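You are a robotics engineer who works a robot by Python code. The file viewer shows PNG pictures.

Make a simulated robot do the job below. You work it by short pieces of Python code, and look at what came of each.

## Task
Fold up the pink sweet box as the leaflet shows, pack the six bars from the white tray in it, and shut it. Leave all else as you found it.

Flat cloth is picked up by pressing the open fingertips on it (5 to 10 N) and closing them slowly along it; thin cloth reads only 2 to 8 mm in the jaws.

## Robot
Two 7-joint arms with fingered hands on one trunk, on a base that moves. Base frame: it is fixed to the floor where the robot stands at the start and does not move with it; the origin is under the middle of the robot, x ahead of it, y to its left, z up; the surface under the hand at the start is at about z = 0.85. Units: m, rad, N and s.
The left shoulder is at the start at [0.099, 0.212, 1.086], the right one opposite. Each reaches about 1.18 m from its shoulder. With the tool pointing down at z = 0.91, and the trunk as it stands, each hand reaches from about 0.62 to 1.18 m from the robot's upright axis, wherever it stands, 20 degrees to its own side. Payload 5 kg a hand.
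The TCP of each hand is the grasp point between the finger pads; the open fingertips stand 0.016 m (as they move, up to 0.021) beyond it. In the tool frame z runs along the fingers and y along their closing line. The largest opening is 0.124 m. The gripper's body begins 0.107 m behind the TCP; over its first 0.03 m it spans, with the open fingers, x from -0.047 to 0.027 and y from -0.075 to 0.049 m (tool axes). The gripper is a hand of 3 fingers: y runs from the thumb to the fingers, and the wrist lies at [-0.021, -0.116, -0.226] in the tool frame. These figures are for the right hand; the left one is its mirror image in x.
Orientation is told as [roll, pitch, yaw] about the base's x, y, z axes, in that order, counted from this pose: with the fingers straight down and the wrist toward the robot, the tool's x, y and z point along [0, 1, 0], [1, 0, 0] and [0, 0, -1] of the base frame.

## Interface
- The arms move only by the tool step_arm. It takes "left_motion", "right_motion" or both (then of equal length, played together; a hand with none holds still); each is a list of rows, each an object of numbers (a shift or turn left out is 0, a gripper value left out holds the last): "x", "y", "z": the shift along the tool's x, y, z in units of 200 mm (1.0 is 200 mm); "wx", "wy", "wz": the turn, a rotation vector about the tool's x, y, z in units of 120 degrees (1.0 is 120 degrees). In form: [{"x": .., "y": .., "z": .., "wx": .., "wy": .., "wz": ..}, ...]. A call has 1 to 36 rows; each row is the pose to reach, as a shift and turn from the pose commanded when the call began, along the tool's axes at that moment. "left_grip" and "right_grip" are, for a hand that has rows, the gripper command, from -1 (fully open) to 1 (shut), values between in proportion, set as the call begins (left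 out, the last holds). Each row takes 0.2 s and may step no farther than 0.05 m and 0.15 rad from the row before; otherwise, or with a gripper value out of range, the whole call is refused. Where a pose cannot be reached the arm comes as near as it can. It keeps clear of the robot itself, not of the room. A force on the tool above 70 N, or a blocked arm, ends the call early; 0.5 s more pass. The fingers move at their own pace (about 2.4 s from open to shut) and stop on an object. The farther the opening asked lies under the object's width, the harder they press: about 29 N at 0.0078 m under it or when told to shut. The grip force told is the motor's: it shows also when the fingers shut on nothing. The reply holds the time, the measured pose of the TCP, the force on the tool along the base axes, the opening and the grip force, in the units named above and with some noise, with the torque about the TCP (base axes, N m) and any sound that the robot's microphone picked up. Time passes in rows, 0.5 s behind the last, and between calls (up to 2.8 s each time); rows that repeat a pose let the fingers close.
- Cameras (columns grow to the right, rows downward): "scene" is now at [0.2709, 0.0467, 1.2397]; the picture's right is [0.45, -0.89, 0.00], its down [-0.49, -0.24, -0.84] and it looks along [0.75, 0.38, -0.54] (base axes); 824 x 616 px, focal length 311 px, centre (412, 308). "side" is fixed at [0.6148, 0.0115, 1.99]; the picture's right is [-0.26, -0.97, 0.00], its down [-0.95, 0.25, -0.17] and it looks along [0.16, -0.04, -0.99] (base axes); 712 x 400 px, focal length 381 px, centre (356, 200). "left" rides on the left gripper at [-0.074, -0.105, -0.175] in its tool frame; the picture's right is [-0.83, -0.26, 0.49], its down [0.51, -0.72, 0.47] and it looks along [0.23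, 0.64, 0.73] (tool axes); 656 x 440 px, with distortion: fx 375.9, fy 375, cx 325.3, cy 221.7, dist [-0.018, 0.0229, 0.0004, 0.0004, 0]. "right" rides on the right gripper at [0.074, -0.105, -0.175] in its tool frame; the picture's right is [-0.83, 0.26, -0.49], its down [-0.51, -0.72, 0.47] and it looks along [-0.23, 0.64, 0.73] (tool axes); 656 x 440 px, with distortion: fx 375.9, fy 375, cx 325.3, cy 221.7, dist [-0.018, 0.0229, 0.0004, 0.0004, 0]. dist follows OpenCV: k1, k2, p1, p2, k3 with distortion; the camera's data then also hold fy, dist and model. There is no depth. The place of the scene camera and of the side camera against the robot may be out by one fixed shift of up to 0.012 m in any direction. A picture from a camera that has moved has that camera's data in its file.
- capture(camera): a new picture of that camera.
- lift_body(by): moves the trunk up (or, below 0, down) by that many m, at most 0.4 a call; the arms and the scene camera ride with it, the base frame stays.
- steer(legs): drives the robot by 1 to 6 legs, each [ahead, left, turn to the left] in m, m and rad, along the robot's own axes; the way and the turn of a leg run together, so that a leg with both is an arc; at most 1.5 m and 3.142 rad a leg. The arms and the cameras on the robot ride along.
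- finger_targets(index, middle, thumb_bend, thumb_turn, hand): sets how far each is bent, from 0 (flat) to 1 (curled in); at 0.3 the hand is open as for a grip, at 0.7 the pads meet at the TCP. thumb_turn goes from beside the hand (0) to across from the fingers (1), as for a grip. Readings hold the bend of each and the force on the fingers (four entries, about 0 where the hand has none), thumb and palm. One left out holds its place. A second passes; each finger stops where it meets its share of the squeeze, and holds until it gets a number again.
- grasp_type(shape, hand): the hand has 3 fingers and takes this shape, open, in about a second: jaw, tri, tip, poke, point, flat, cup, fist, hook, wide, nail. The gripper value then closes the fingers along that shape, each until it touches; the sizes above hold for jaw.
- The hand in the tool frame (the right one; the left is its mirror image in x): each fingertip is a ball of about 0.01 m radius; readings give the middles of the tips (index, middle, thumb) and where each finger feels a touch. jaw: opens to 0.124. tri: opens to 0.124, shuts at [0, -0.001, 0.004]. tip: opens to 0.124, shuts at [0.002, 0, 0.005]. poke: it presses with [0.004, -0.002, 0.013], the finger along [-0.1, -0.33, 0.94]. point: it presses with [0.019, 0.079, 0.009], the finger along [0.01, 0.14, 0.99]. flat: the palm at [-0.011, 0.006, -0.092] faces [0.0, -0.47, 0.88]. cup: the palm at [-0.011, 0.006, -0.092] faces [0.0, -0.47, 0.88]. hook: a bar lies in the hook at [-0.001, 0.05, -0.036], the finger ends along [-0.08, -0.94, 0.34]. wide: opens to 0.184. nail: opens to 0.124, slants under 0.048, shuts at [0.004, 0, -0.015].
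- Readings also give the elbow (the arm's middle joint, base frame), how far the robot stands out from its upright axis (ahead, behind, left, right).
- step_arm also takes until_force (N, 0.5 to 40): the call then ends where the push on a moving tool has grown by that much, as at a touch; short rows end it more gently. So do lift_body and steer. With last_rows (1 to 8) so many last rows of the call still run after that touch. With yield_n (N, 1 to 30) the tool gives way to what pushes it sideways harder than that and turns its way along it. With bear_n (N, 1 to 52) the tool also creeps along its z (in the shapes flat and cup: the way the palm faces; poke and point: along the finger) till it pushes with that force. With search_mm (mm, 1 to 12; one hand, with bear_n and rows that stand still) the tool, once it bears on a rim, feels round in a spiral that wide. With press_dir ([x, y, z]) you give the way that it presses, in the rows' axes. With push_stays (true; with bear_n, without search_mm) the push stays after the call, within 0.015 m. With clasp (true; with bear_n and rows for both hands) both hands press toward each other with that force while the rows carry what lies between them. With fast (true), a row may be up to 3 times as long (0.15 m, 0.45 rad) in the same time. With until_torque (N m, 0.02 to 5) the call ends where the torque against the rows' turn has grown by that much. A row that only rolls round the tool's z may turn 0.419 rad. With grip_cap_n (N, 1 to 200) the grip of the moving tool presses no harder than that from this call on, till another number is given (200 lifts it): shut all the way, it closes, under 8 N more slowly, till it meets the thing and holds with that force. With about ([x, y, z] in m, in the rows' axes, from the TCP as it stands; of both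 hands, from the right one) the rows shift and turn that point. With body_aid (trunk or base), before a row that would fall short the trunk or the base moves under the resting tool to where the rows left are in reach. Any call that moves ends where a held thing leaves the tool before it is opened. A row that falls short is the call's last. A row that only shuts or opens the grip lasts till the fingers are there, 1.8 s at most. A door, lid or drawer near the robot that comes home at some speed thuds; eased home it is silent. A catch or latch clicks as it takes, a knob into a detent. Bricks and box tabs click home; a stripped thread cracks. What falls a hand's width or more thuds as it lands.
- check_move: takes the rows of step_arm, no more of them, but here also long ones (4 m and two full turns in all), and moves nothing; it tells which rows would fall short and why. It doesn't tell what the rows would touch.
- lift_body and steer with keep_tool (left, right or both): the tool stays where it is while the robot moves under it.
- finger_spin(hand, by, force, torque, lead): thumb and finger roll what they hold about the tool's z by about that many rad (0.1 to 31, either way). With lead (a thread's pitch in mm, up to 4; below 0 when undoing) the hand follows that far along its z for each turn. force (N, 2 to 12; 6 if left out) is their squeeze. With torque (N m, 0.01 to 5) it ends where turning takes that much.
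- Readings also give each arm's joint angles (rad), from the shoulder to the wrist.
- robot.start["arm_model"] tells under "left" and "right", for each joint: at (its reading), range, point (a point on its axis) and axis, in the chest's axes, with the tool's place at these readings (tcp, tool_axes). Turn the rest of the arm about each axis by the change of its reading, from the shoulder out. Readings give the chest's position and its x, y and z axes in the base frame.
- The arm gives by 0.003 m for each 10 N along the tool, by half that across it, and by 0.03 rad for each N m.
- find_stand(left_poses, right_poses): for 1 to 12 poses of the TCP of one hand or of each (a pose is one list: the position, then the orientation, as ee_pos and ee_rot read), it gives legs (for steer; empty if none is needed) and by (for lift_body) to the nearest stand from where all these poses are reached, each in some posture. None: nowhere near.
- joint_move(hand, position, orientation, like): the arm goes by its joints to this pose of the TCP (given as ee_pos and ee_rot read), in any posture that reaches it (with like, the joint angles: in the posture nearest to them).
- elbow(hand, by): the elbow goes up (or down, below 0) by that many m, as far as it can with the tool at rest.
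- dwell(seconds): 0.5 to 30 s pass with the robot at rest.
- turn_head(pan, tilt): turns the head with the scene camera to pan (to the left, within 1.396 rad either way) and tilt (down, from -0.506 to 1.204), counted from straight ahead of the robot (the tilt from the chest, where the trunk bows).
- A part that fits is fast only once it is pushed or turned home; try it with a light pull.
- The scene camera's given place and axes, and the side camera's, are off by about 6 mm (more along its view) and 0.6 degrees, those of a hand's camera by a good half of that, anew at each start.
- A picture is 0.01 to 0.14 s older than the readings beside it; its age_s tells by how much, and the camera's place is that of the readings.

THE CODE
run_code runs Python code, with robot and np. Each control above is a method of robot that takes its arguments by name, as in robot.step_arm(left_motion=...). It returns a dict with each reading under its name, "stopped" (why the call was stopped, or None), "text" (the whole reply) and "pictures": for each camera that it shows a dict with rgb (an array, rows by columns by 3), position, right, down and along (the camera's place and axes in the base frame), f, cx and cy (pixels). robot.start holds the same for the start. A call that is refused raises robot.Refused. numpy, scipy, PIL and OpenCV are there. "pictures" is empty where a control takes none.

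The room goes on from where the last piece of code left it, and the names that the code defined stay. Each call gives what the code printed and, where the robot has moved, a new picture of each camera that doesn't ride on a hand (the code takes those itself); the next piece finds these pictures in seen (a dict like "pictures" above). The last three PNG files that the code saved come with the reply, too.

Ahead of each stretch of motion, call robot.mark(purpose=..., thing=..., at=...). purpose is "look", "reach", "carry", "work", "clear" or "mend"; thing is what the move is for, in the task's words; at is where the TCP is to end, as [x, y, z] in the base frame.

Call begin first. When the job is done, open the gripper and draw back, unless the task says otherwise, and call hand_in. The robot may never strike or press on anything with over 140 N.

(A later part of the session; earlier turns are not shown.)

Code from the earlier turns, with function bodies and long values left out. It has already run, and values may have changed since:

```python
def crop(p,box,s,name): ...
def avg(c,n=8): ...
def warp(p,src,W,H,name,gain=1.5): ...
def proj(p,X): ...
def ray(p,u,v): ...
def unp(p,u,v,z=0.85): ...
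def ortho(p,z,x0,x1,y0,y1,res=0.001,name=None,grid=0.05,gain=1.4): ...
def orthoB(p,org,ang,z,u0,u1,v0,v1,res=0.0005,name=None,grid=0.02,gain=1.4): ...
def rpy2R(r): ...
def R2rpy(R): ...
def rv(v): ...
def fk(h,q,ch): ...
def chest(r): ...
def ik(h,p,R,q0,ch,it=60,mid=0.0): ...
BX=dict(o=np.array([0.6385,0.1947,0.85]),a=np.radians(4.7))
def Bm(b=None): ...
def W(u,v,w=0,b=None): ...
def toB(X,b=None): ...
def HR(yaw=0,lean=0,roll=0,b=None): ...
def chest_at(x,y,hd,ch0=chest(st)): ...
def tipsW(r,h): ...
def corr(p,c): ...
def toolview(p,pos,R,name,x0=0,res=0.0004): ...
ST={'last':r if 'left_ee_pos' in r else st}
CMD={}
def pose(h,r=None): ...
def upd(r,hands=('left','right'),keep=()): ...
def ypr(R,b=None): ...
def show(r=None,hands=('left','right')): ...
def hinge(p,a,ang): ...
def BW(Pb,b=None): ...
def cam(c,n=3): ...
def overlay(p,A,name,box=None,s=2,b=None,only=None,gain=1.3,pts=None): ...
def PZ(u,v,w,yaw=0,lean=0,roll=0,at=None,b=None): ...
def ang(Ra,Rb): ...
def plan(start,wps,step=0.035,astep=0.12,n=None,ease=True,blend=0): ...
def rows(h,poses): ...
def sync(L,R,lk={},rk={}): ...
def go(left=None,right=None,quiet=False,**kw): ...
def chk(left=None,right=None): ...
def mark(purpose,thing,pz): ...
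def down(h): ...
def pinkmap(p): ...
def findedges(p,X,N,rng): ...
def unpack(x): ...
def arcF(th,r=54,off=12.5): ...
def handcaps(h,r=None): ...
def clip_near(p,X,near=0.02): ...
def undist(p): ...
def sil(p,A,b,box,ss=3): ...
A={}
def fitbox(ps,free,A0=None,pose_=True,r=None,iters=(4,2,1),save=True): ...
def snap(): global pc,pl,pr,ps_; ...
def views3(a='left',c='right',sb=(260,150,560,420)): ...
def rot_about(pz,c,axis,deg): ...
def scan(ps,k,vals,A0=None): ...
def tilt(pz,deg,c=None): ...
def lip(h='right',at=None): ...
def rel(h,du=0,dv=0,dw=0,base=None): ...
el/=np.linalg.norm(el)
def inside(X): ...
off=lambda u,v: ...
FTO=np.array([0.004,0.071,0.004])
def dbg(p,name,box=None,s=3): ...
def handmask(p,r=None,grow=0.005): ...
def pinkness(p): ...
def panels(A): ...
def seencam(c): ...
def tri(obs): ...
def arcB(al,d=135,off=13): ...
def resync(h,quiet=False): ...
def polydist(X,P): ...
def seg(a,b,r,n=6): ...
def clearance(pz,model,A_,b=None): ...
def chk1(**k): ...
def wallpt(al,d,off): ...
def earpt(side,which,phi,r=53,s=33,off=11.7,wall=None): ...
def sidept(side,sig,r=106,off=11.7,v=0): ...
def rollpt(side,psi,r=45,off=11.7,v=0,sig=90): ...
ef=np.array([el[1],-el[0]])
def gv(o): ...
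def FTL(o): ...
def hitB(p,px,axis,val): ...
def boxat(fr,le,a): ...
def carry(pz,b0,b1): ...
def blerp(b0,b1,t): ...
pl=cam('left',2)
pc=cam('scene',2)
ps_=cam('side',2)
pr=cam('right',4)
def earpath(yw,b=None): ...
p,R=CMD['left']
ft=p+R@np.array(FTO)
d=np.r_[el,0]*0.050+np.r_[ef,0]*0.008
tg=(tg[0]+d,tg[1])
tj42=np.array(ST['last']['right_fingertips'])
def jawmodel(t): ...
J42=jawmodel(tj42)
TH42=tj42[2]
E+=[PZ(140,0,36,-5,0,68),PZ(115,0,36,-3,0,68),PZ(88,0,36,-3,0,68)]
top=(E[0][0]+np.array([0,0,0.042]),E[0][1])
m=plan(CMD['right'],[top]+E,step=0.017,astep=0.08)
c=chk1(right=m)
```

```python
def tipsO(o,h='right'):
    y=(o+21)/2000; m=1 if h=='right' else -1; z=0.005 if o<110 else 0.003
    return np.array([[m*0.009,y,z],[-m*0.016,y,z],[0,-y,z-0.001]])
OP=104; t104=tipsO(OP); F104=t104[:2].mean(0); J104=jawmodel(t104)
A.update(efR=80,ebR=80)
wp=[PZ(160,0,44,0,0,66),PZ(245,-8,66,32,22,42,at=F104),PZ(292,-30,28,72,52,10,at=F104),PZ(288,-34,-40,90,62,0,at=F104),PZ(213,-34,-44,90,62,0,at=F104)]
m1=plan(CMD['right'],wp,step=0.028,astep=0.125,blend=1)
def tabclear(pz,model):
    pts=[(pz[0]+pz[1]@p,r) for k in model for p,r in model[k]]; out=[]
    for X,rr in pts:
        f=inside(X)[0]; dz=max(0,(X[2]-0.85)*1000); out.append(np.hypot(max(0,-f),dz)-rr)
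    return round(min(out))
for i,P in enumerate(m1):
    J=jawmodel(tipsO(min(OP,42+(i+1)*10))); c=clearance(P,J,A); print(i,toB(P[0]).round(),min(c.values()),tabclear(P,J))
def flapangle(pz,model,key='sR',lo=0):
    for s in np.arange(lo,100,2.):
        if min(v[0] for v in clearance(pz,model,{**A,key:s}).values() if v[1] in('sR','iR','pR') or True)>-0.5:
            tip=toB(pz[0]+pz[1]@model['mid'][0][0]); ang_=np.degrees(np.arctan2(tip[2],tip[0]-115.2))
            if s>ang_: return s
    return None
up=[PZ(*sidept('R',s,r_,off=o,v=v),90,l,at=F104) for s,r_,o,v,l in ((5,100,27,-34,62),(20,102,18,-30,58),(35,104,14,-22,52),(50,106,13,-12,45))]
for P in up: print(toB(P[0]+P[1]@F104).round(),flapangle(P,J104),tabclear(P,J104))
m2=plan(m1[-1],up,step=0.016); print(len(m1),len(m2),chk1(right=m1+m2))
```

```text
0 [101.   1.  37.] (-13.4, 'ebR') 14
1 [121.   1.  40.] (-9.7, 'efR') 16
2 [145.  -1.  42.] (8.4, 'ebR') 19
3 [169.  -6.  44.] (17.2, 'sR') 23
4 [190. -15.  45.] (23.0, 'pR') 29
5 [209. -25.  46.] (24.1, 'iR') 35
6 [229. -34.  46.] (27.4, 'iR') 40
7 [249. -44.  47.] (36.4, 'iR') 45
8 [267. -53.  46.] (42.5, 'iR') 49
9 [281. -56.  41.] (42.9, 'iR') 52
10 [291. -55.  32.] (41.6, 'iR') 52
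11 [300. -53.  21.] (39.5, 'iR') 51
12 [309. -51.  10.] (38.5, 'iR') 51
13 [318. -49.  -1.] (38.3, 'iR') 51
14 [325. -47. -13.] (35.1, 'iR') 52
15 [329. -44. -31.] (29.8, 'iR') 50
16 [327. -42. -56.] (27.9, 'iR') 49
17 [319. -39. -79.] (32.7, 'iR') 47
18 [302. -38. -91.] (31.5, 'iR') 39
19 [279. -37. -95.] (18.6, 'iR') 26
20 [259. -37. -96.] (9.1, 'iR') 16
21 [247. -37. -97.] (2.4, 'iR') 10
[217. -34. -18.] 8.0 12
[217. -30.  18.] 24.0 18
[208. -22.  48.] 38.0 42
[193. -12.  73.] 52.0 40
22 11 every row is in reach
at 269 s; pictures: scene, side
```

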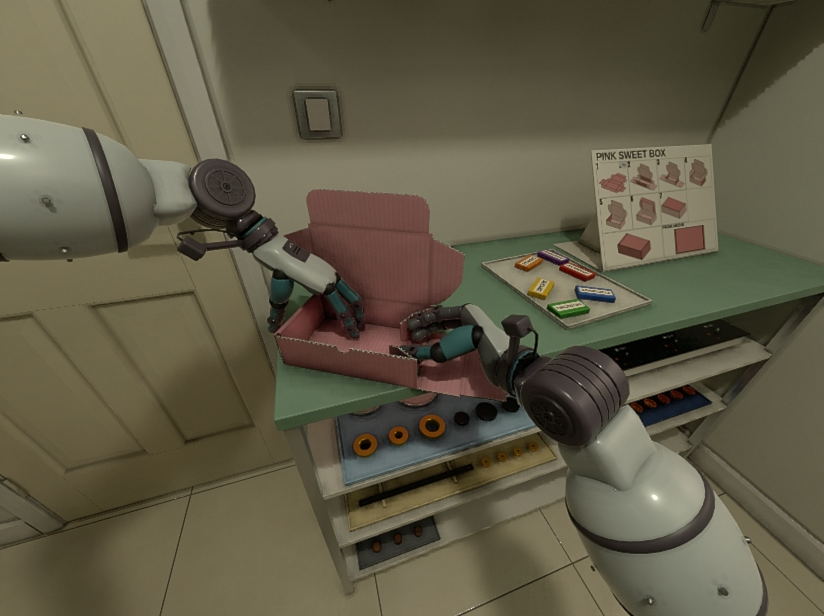

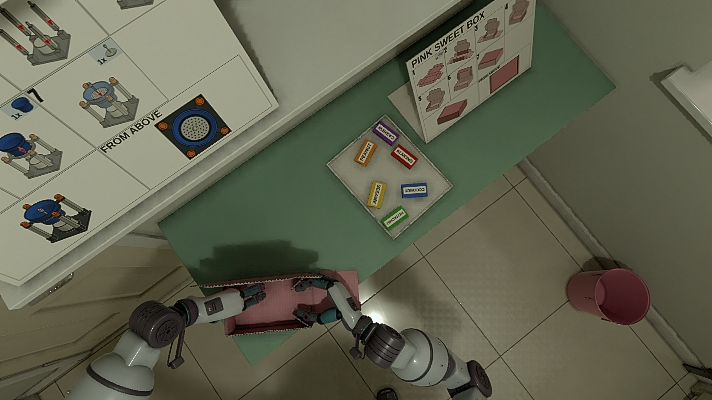

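```python
wp=[PZ(160,0,44,0,0,66),PZ(245,-8,66,32,22,42,at=F104),PZ(290,-32,28,72,52,10,at=F104),PZ(284,-38,-42,90,62,0,at=F104),PZ(213,-38,-46,90,62,0,at=F104)]
m1=plan(CMD['right'],wp,step=0.028,astep=0.125,blend=1)
up=[PZ(*sidept('R',s,r_,off=o,v=v),90,l,at=F104) for s,r_,o,v,l in ((5,99,27,-38,62),(20,101,18,-33,58),(35,103,14,-23,52),(52,105,13,-10,44))]
m2=plan(m1[-1],up,step=0.016)
c=chk1(right=m1+m2); print(len(m1+m2),c)
if 'every row' in c:
    mark('work','right side wall of the pink box',m2[-1])
    r=go(right=m1+m2,right_grip=1-2*OP/184,grip_cap_n=200); show(hands=['left']); print(r['right_fingertips'])
    V=snap(); A.update(sR=53,iR=4,efR=83,ebR=83)
    fitbox([pl,pc,ps_],['b','sR','iR'])
    overlay(pc,A,'b.png',box=(250,240,600,440),s=4); overlay(pl,A,'a.png',s=1)
```

```text
33 every row is in reach
t 275.8 stopped: None
right B [239.9 -14.6  35.2] ylr [89.9 43.7 -0.2] F(B) [1.5 0.9 0.3] open 0.1042 grip 0.1 wide q [ 0.92  0.75 -0.1   2.06  1.92 -1.08 -0.81]
    tipsB [[192.0, -22.0, 75.0], [191.3, 1.9, 74.5], [283.3, -14.5, -11.0]] ff [0.0, 1.0, 0.0, 0.0, 0.0, 0.0]
  > left_touch: [-, [0.0169, 0.0754, 0.015], -]
  > right_touch: [-, [-0.0164, 0.084, -0.0094], -]
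  > right joints allow a turn about the tool's z of: [3.142, -2.618]
t 275.8 stopped: None
left B [-96.2   9.2  19.2] ylr [-74.4  -3.3   1.3] F(B) [-3.6  0.1 18.2] open 0.1219 grip 0.0 jaw q [-0.59  2.26  1.13  1.73  2.23 -0.96 -0.96]
    tipsB [[-25.1, 19.8, 10.9], [-31.5, 43.7, 10.1], [-165.4, -10.4, 21.3]] ff [0.0, 18.2, 0.0, 0.0, 0.0, 0.0]
  > left_touch: [-, [0.0169, 0.0754, 0.015], -]
  > right_touch: [-, [-0.0164, 0.084, -0.0094], -]
  > right joints allow a turn about the tool's z of: [3.142, -2.618]
[[0.0075, 0.0621, 0.0042], [-0.0164, 0.0623, 0.0052], [-0.0001, -0.0633, 0.0035]]
shift [-0.9 -0.1] turn -0.05 {'b': 87.4, 'sR': 48.5, 'iR': 18.2} info [3.33 4.28 2.67 5.46 2.85 1.24]
at 276 s; pictures: scene, side, b.png, a.png
```

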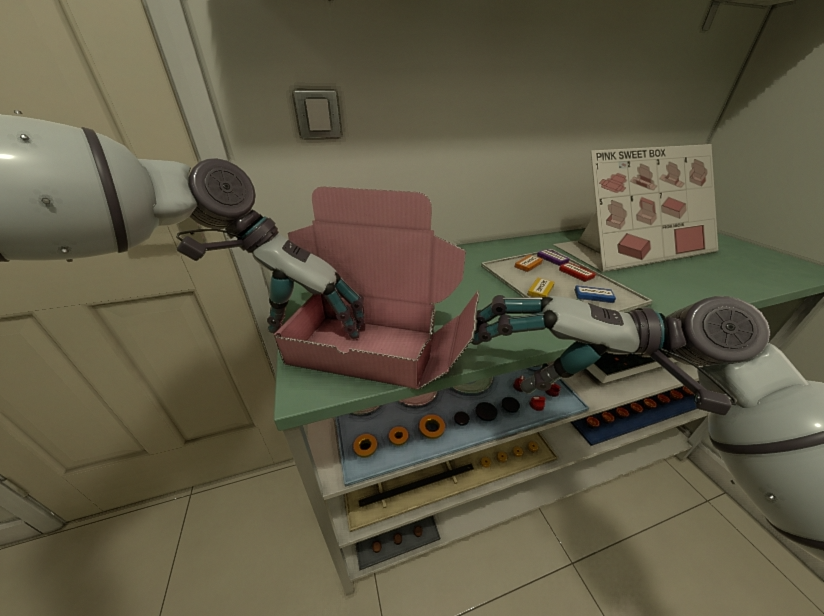

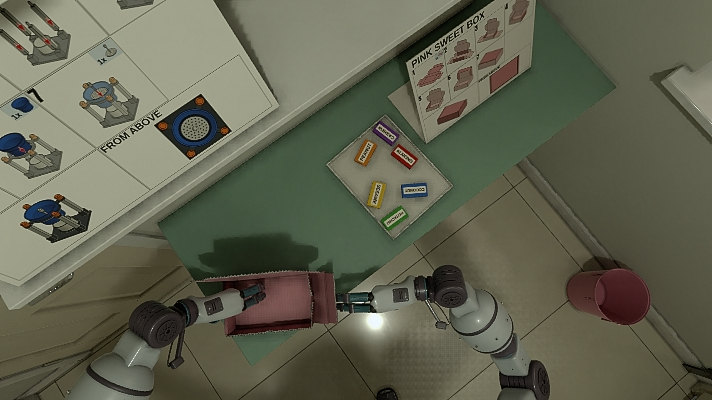

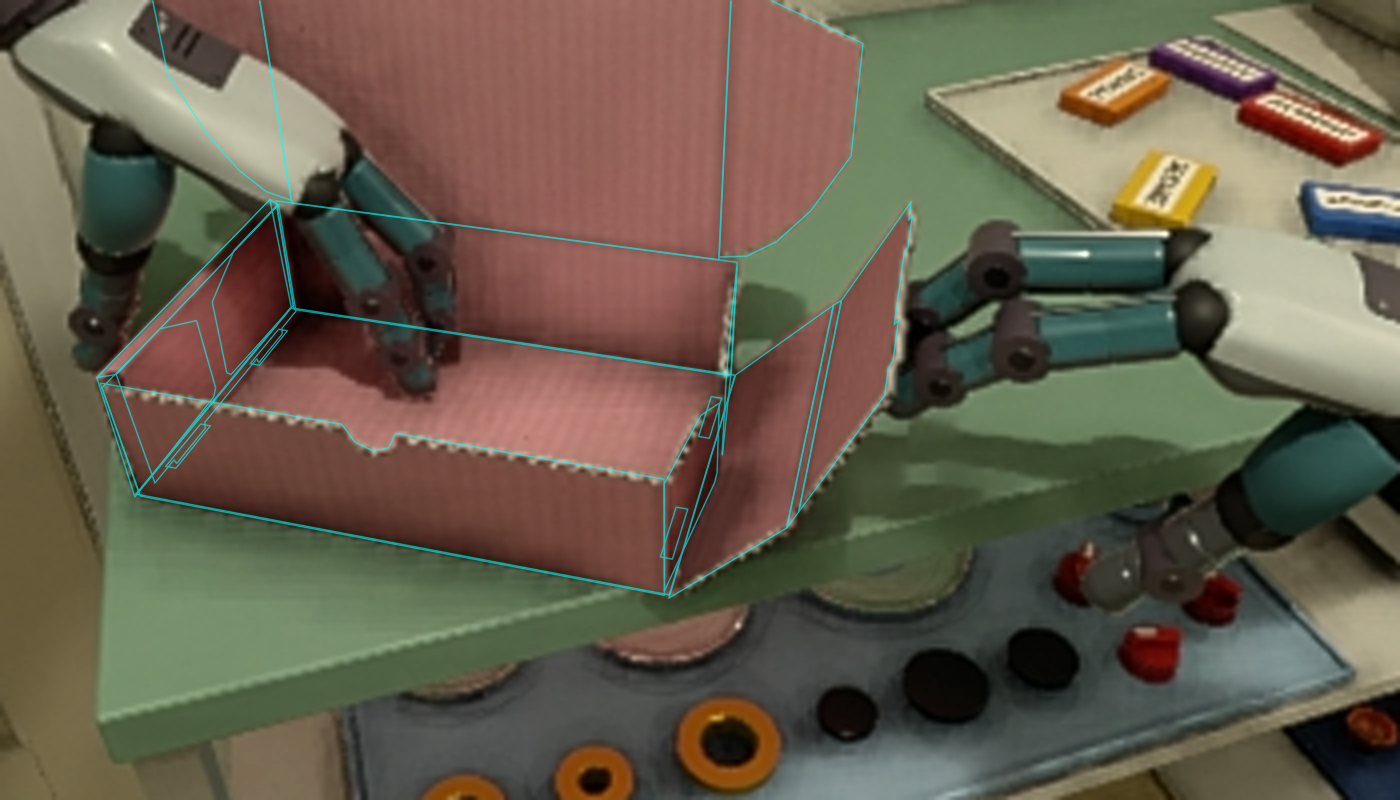

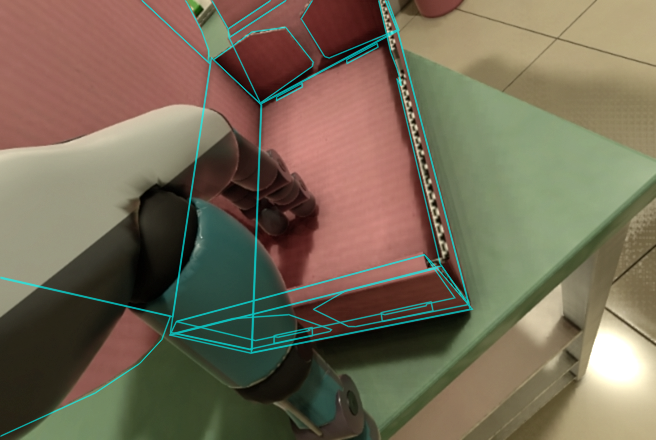

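```python
F56=np.array([-0.004,0.0375,0.0045]); F104m=np.array([-0.004,0.0622,0.0047])
c0=toB(CMD['right'][0]+CMD['right'][1]@F104m); print(c0)
pts=[(c0[0],c0[1],c0[2],44),(162,-4,101,38),(123,0,113,31),(89,0,110,26),(76.5,0,101,24),(68,0,90,23)]
P=np.array(pts); s=np.r_[0,np.cumsum(np.linalg.norm(np.diff(P[:,:3],axis=0),axis=1))]
w_=np.array([0.4,0.8]+[1]*7+[0.8,0.7,0.6,0.4]); t=np.cumsum(w_)/w_.sum()*s[-1]
m=[]
for i,ti in enumerate(t):
    q=[np.interp(ti,s,P[:,k]) for k in range(4)]; f=min(1,(i+1)/5)
    m.append(PZ(q[0],q[1],q[2],90,q[3],at=F104m*(1-f)+F56*f))
c=chk1(right=m); print(len(m),c)
if 'every row' in c:
    mark('work','right side wall and inner wall of the pink box',m[-1])
    r=go(right=m,right_grip=1-2*56/184); show(hands=['left']); print(r['right_fingertips'])
    V=snap(); A.update(sR=90,iR=80,efR=90,ebR=90)
    fitbox([pl,pc,ps_],['b'])
    overlay(pc,A,'b.png',box=(330,250,560,410),s=5); overlay(pl,A,'a.png',box=(180,0,480,160),s=3)
```

```text
[191.435  -9.24   74.745]
13 every row is in reach
t 278.9 stopped: None
right B [105.2  -5.2  80.4] ylr [90.1 23.3 -0.2] F(B) [1.  0.2 1. ] open 0.0565 grip 0.0 wide q [ 1.44  0.64 -0.55  2.03  1.52 -1.23 -0.32]
    tipsB [[66.5, -13.7, 91.6], [69.3, 10.6, 90.4], [139.6, -5.6, 61.2]] ff [0.0, 1.8, 0.1, 0.1, 0.0, 0.0]
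  > left_touch: [-, [0.0171, 0.0744, 0.0153], -]
  > right_touch: [-, [-0.0104, 0.0352, 0.0149], -]
  > right joints allow a turn about the tool's z of: [2.793, -2.967]
t 278.9 stopped: None
left B [-95.3   9.1  19.2] ylr [-74.3  -3.4   1.5] F(B) [-4.5  0.3 18.5] open 0.1219 grip 0.0 jaw q [-0.59  2.26  1.13  1.73  2.23 -0.96 -0.96]
    tipsB [[-24.2, 19.9, 10.7], [-30.2, 43.4, 10.3], [-164.4, -10.5, 21.3]] ff [0.0, 17.8, 0.0, 0.0, 0.1, 0.0]
  > left_touch: [-, [0.0171, 0.0744, 0.0153], -]
  > right_touch: [-, [-0.0104, 0.0352, 0.0149], -]
  > right joints allow a turn about the tool's z of: [2.793, -2.967]
[[0.0085, 0.04, 0.005], [-0.0158, 0.0369, 0.005], [0.0005, -0.0392, 0.004]]
shift [ 0.7 -0.1] turn -0.06 {'b': 87.3} info [3.03 4.16 2.29 5.28]
at 279 s; pictures: scene, side, b.png, a.png
```

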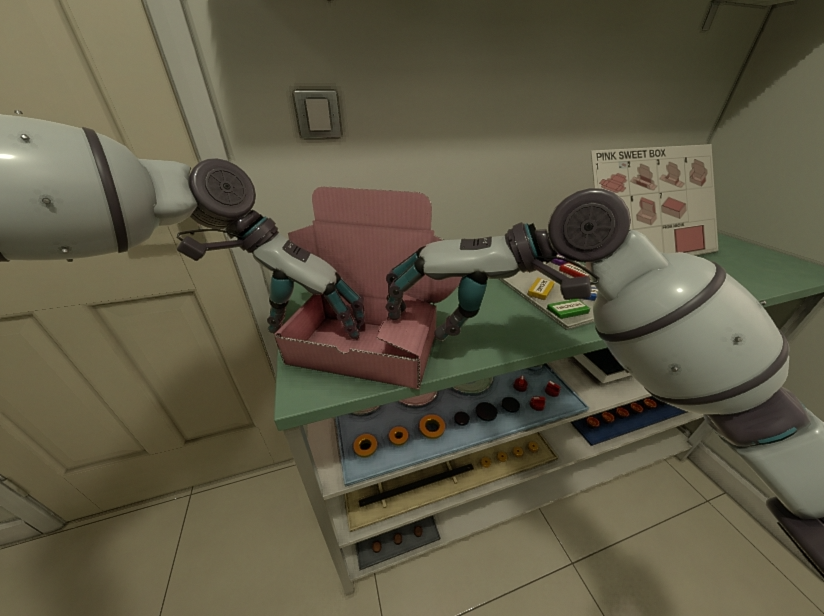

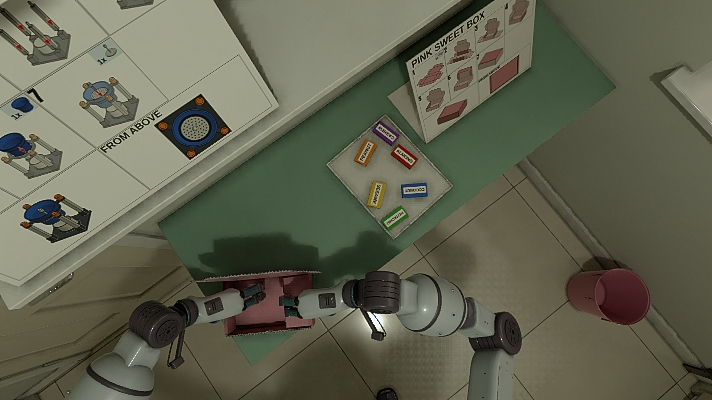

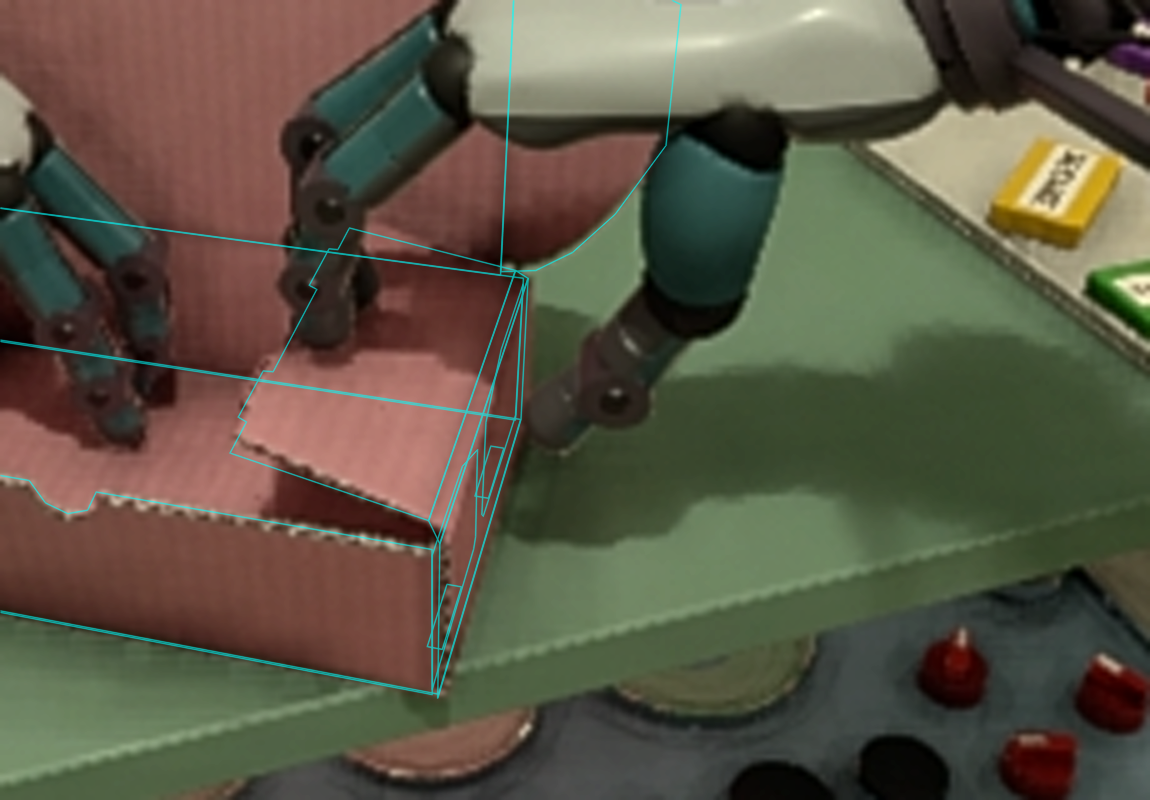

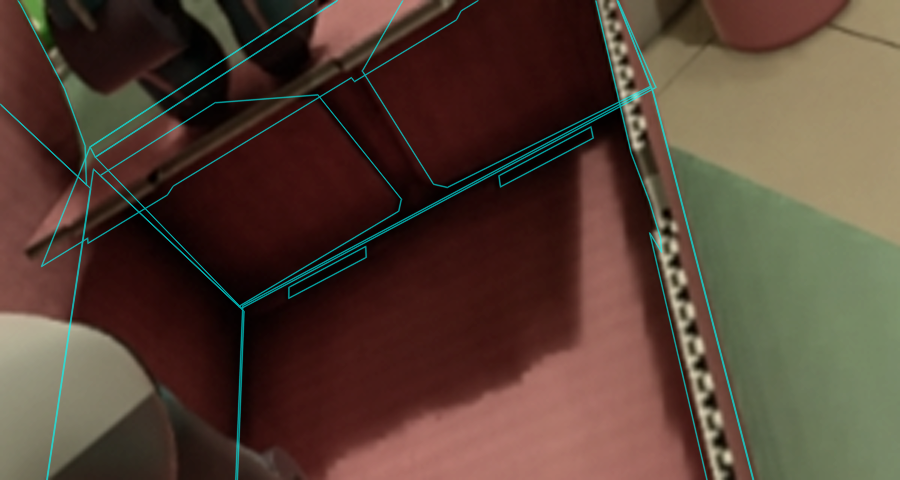

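```python
FT=np.array([-0.004,0.0325,0.005]); wp=[]
for pa,r_,l,v in ((79,45.8,23,1),(92,44.5,21.5,4),(106,43,19,9),(121,41.2,16.5,13)):
    X=rollpt('R',pa+0.8,r=r_,off=11.5,v=v,sig=89.2); wp.append(PZ(*X,90,l,at=FT)); print(X.round(1),toB(wp[-1][0]+wp[-1][1]@np.array([0,-0.0335,0.004])).round(1))
m=[wp[0]]+plan(wp[0],wp[1:],step=0.006,ease=False)
mark('work','right inner wall of the pink box',m[-1])
r=go(right=m,right_grip=1-2*45/184,until_force=8); show(hands=['left']); print(r['right_fingertips'])
V=snap(); A.update(iR=122)
fitbox([pl,pc,ps_],['b'])
overlay(pc,A,'b.png',box=(330,280,500,400),s=5)
MLO=np.array([0.016,0.072,0.005])
resync('left')
for yaw,lean in ((-75,10),(-80,20),(-65,15)):
    print(yaw,lean,chk1(left=plan(CMD['left'],[PZ(-25,20,60,-75,0,2,at=MLO),PZ(40,-30,100,yaw,lean,4,at=MLO),PZ(110.5,-45,95,yaw,lean,6,at=MLO),PZ(110.5,-45,60,yaw,lean,6,at=MLO)])))
```

```text
[69.3  1.  89.2] [130.4  -3.   64.3]
[66.6  4.  78.6] [128.4   0.   55.4]
[66.5  9.  67.3] [129.2   5.   46.7]
[69.3 13.  56. ] [132.9   9.   38.2]
t 280.4 stopped: stopped in row 4 (right hand): the force on the tool changed by as much as was asked; the commanded pose now lies on the row's line, as far along as the tool got
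right B [99.  -0.7 75.1] ylr [89.9 21.8  0.1] F(B) [ 2.1 -0.4  1.3] open 0.0431 grip 0.0 wide q [ 1.46  0.63 -0.57  2.02  1.5  -1.24 -0.31]
    tipsB [[66.5, -8.6, 83.1], [68.3, 14.6, 82.7], [130.5, -1.0, 57.7]] ff [0.0, 1.9, 0.1, 0.0, 0.0, 0.1]
  > left_touch: [-, [0.0191, 0.0745, 0.0145], -]
  > right_touch: [-, [-0.0128, 0.0278, 0.0154], -]
  > right joints allow a turn about the tool's z of: [2.793, -2.967]
  > stopped in row 4 (right hand): the force on the tool changed by as much as was asked; the commanded pose now lies on the row's line, as far along as the tool got
t 280.4 stopped: stopped in row 4 (right hand): the force on the tool changed by as much as was asked; the commanded pose now lies on the row's line, as far along as the tool got
left B [-96.1   9.1  19. ] ylr [-74.2  -3.4   1.5] F(B) [-4.4  0.6 17.1] open 0.1219 grip 0.1 jaw q [-0.59  2.26  1.13  1.73  2.23 -0.96 -0.96]
    tipsB [[-25.0, 20.1, 10.5], [-31.1, 43.6, 10.1], [-165.2, -10.7, 21.1]] ff [0.0, 17.7, 0.0, 0.0, 0.0, 0.1]
  > left_touch: [-, [0.0191, 0.0745, 0.0145], -]
  > right_touch: [-, [-0.0128, 0.0278, 0.0154], -]
  > right joints allow a turn about the tool's z of: [2.793, -2.967]
  > stopped in row 4 (right hand): the force on the tool changed by as much as was asked; the commanded pose now lies on the row's line, as far along as the tool got
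[[0.0079, 0.0332, 0.0047], [-0.0153, 0.0314, 0.0044], [0.0002, -0.0357, 0.0044]]
shift [-0.1 -0. ] turn -0.04 {'b': 87.3} info [2.97 4.09 2.33 5.46]
left cmd [-96.3   7.4   8.6] [-75.   -5.6  -0.2] meas [-96.    9.1  19. ] [-74.1  -3.4   1.5] res 0.0009
-75 10 every row is in reach
-80 20 every row is in reach
-65 15 every row is in reach
at 280 s; pictures: scene, side, b.png
```

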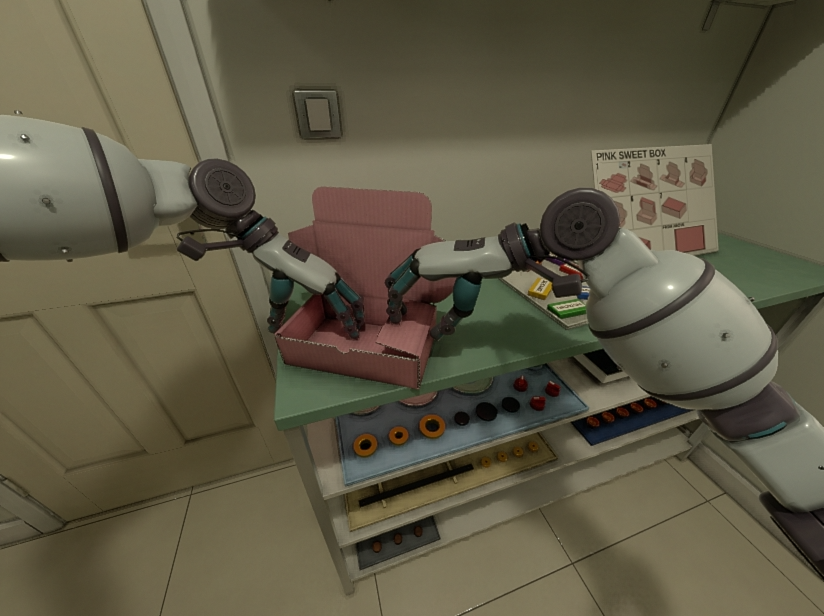

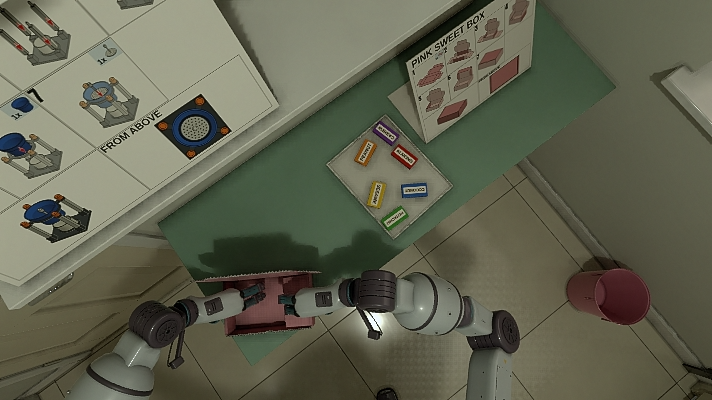

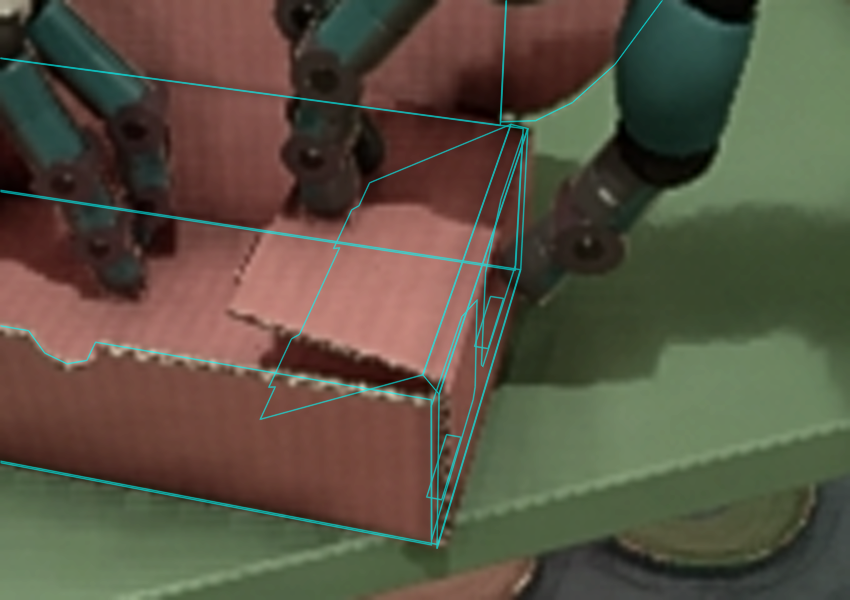

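```python
snap()
import inspect
print(A); print(BX)
print(ST['last']['text'] if 'text' in ST['last'] else ST['last'].keys())
from PIL import Image
Image.fromarray(pc['rgb']).crop((250,230,600,440)).resize((1400,840),Image.LANCZOS).save('sc.png')
Image.fromarray(pl['rgb']).resize((1312,880),Image.LANCZOS).save('l.png')
Image.fromarray(pr['rgb']).resize((1312,880),Image.LANCZOS).save('r.png')
```

```text
{'f': 88, 'dR': 4, 'b': np.float64(87.31378538381863), 'lid': 0, 'ebR': 90, 'ebL': 90, 'dL': 0, 'efL': 90, 'sL': 90, 'iL': 180, 'efR': 90, 'sR': 90, 'iR': 122}
{'o': array([0.573, 0.273, 0.854]), 'a': np.float64(-0.16643614793967787)}
clock: 280.4
left_ee_pos: [0.5979, 0.3662, 0.8726]
left_ee_rot: [0.027, 0.059, -1.46]
left_force: [1.3, 4.2, 17.1]
left_still pressing with: 18
left_wrist_torque: [-1.24, -0.47, 0.22]
left_opening: 0.1219
left_gripper_force: 0.1
left_shape: jaw
left_bend: [0.31, 0.3, 0.3, 0.97]
left_finger forces: [0.0, 17.7, 0.0, 0.0, 0.0, 0.1]
left_fingertips: [[-0.009, 0.0717, 0.004], [0.0153, 0.0723, 0.0051], [-0.0003, -0.0719, 0.0021]]
left_touch: [-, [0.0191, 0.0745, 0.0145], -]
left_joint angles: [-0.593, 2.264, 1.127, 1.731, 2.229, -0.962, -0.956]
left_elbow: [0.248, 0.7256, 1.1823]
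right_ee_pos: [0.556, 0.1754, 0.9287]
right_ee_rot: [0.002, -0.381, 1.403]
right_force: [-0.7, -2.0, 1.3]
right_wrist_torque: [0.07, -0.02, 0.0]
right_opening: 0.0431
right_gripper_force: 0.0
right_shape: wide
right_bend: [0.54, 0.56, 0.56, 1.0]
right_finger forces: [0.0, 1.9, 0.1, 0.0, 0.0, 0.1]
right_fingertips: [[0.0079, 0.0332, 0.0047], [-0.0153, 0.0314, 0.0044], [0.0002, -0.0357, 0.0044]]
right_touch: [-, [-0.0128, 0.0278, 0.0154], -]
right_joint angles: [1.459, 0.628, -0.571, 2.019, 1.499, -1.243, -0.311]
right_elbow: [0.3306, -0.3099, 0.8405]
right joints allow a turn about the tool's z of: [2.793, -2.967]
trunk travel left (down, up): [-0.275, 0.288]
robot x, y, heading: [-0.1159, 0.1336, 0.082]
stands out: [0.812, 0.298, 0.652, 0.571]
chest position: [-0.0375, 0.1401, 1.0986]
chest axes: [[0.8058, 0.0654, -0.5886], [-0.0809, 0.9967, 0.0], [0.5866, 0.0476, 0.8084]]
head pan, tilt: [0.002, 0.6]
stopped in row 4 (right hand): the force on the tool changed by as much as was asked; the commanded pose now lies on the row's line, as far along as the tool got
at 280 s; pictures: sc.png, l.png, r.png
```

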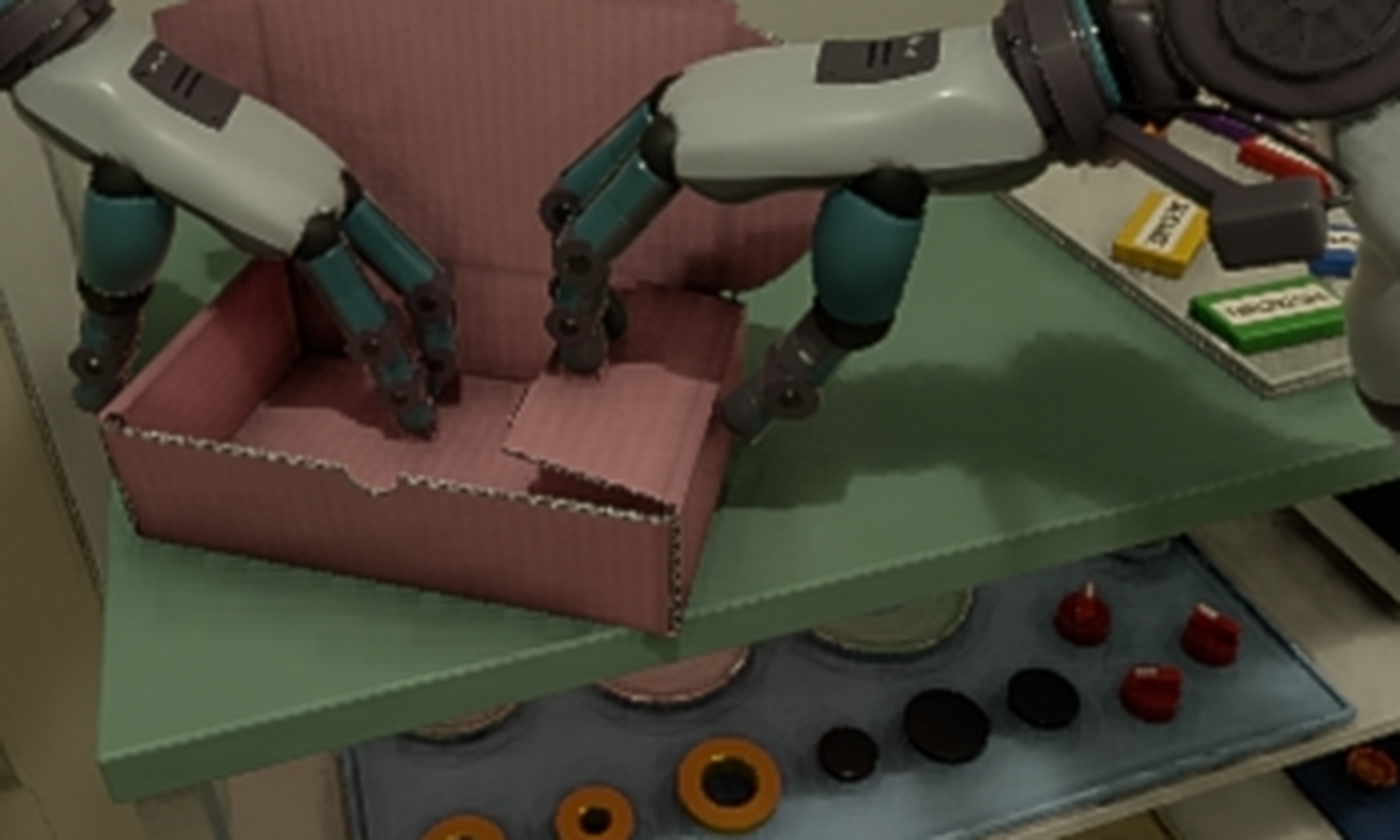

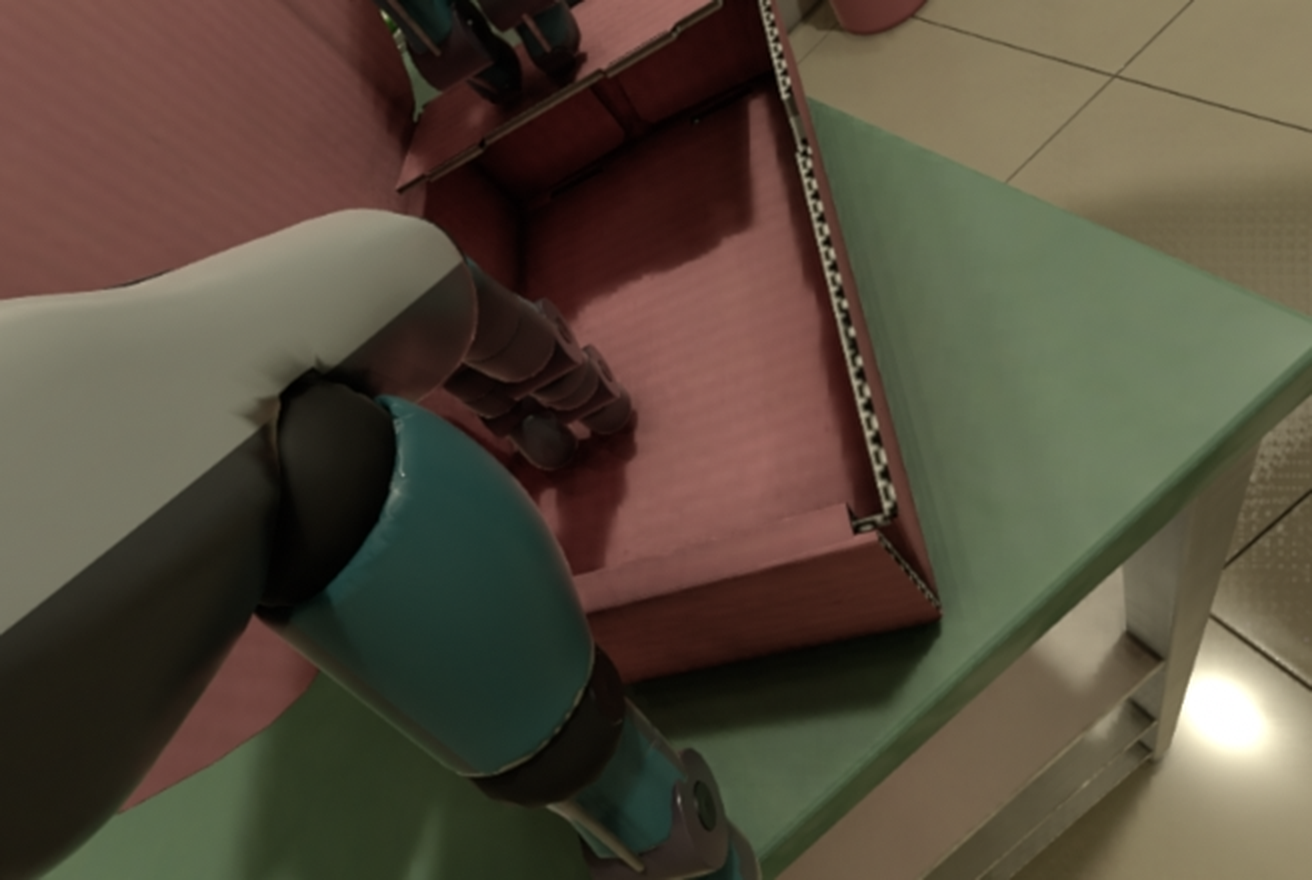

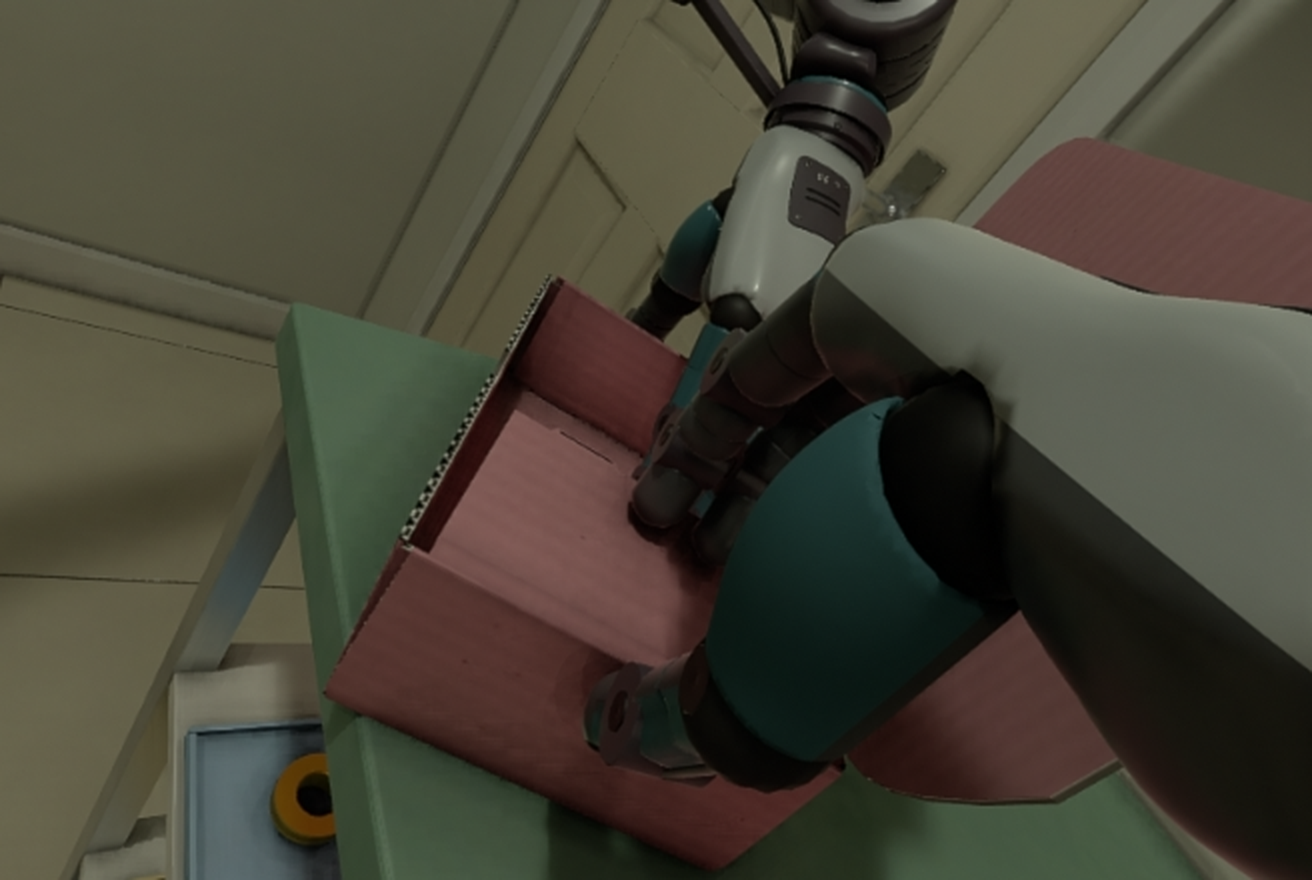

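```python
pl=cam('left',8); pr=cam('right',8); pc=cam('scene',8)
A['iR']=87
overlay(pl,None,'a.png',box=(170,0,420,140),s=6,gain=2.2)
overlay(pr,None,'c.png',box=(150,190,450,440),s=5,gain=1.8)
overlay(pl,A,'b.png',box=(170,0,420,140),s=6,gain=2.2)
```

```text
at 280 s; pictures: a.png, c.png, b.png
```

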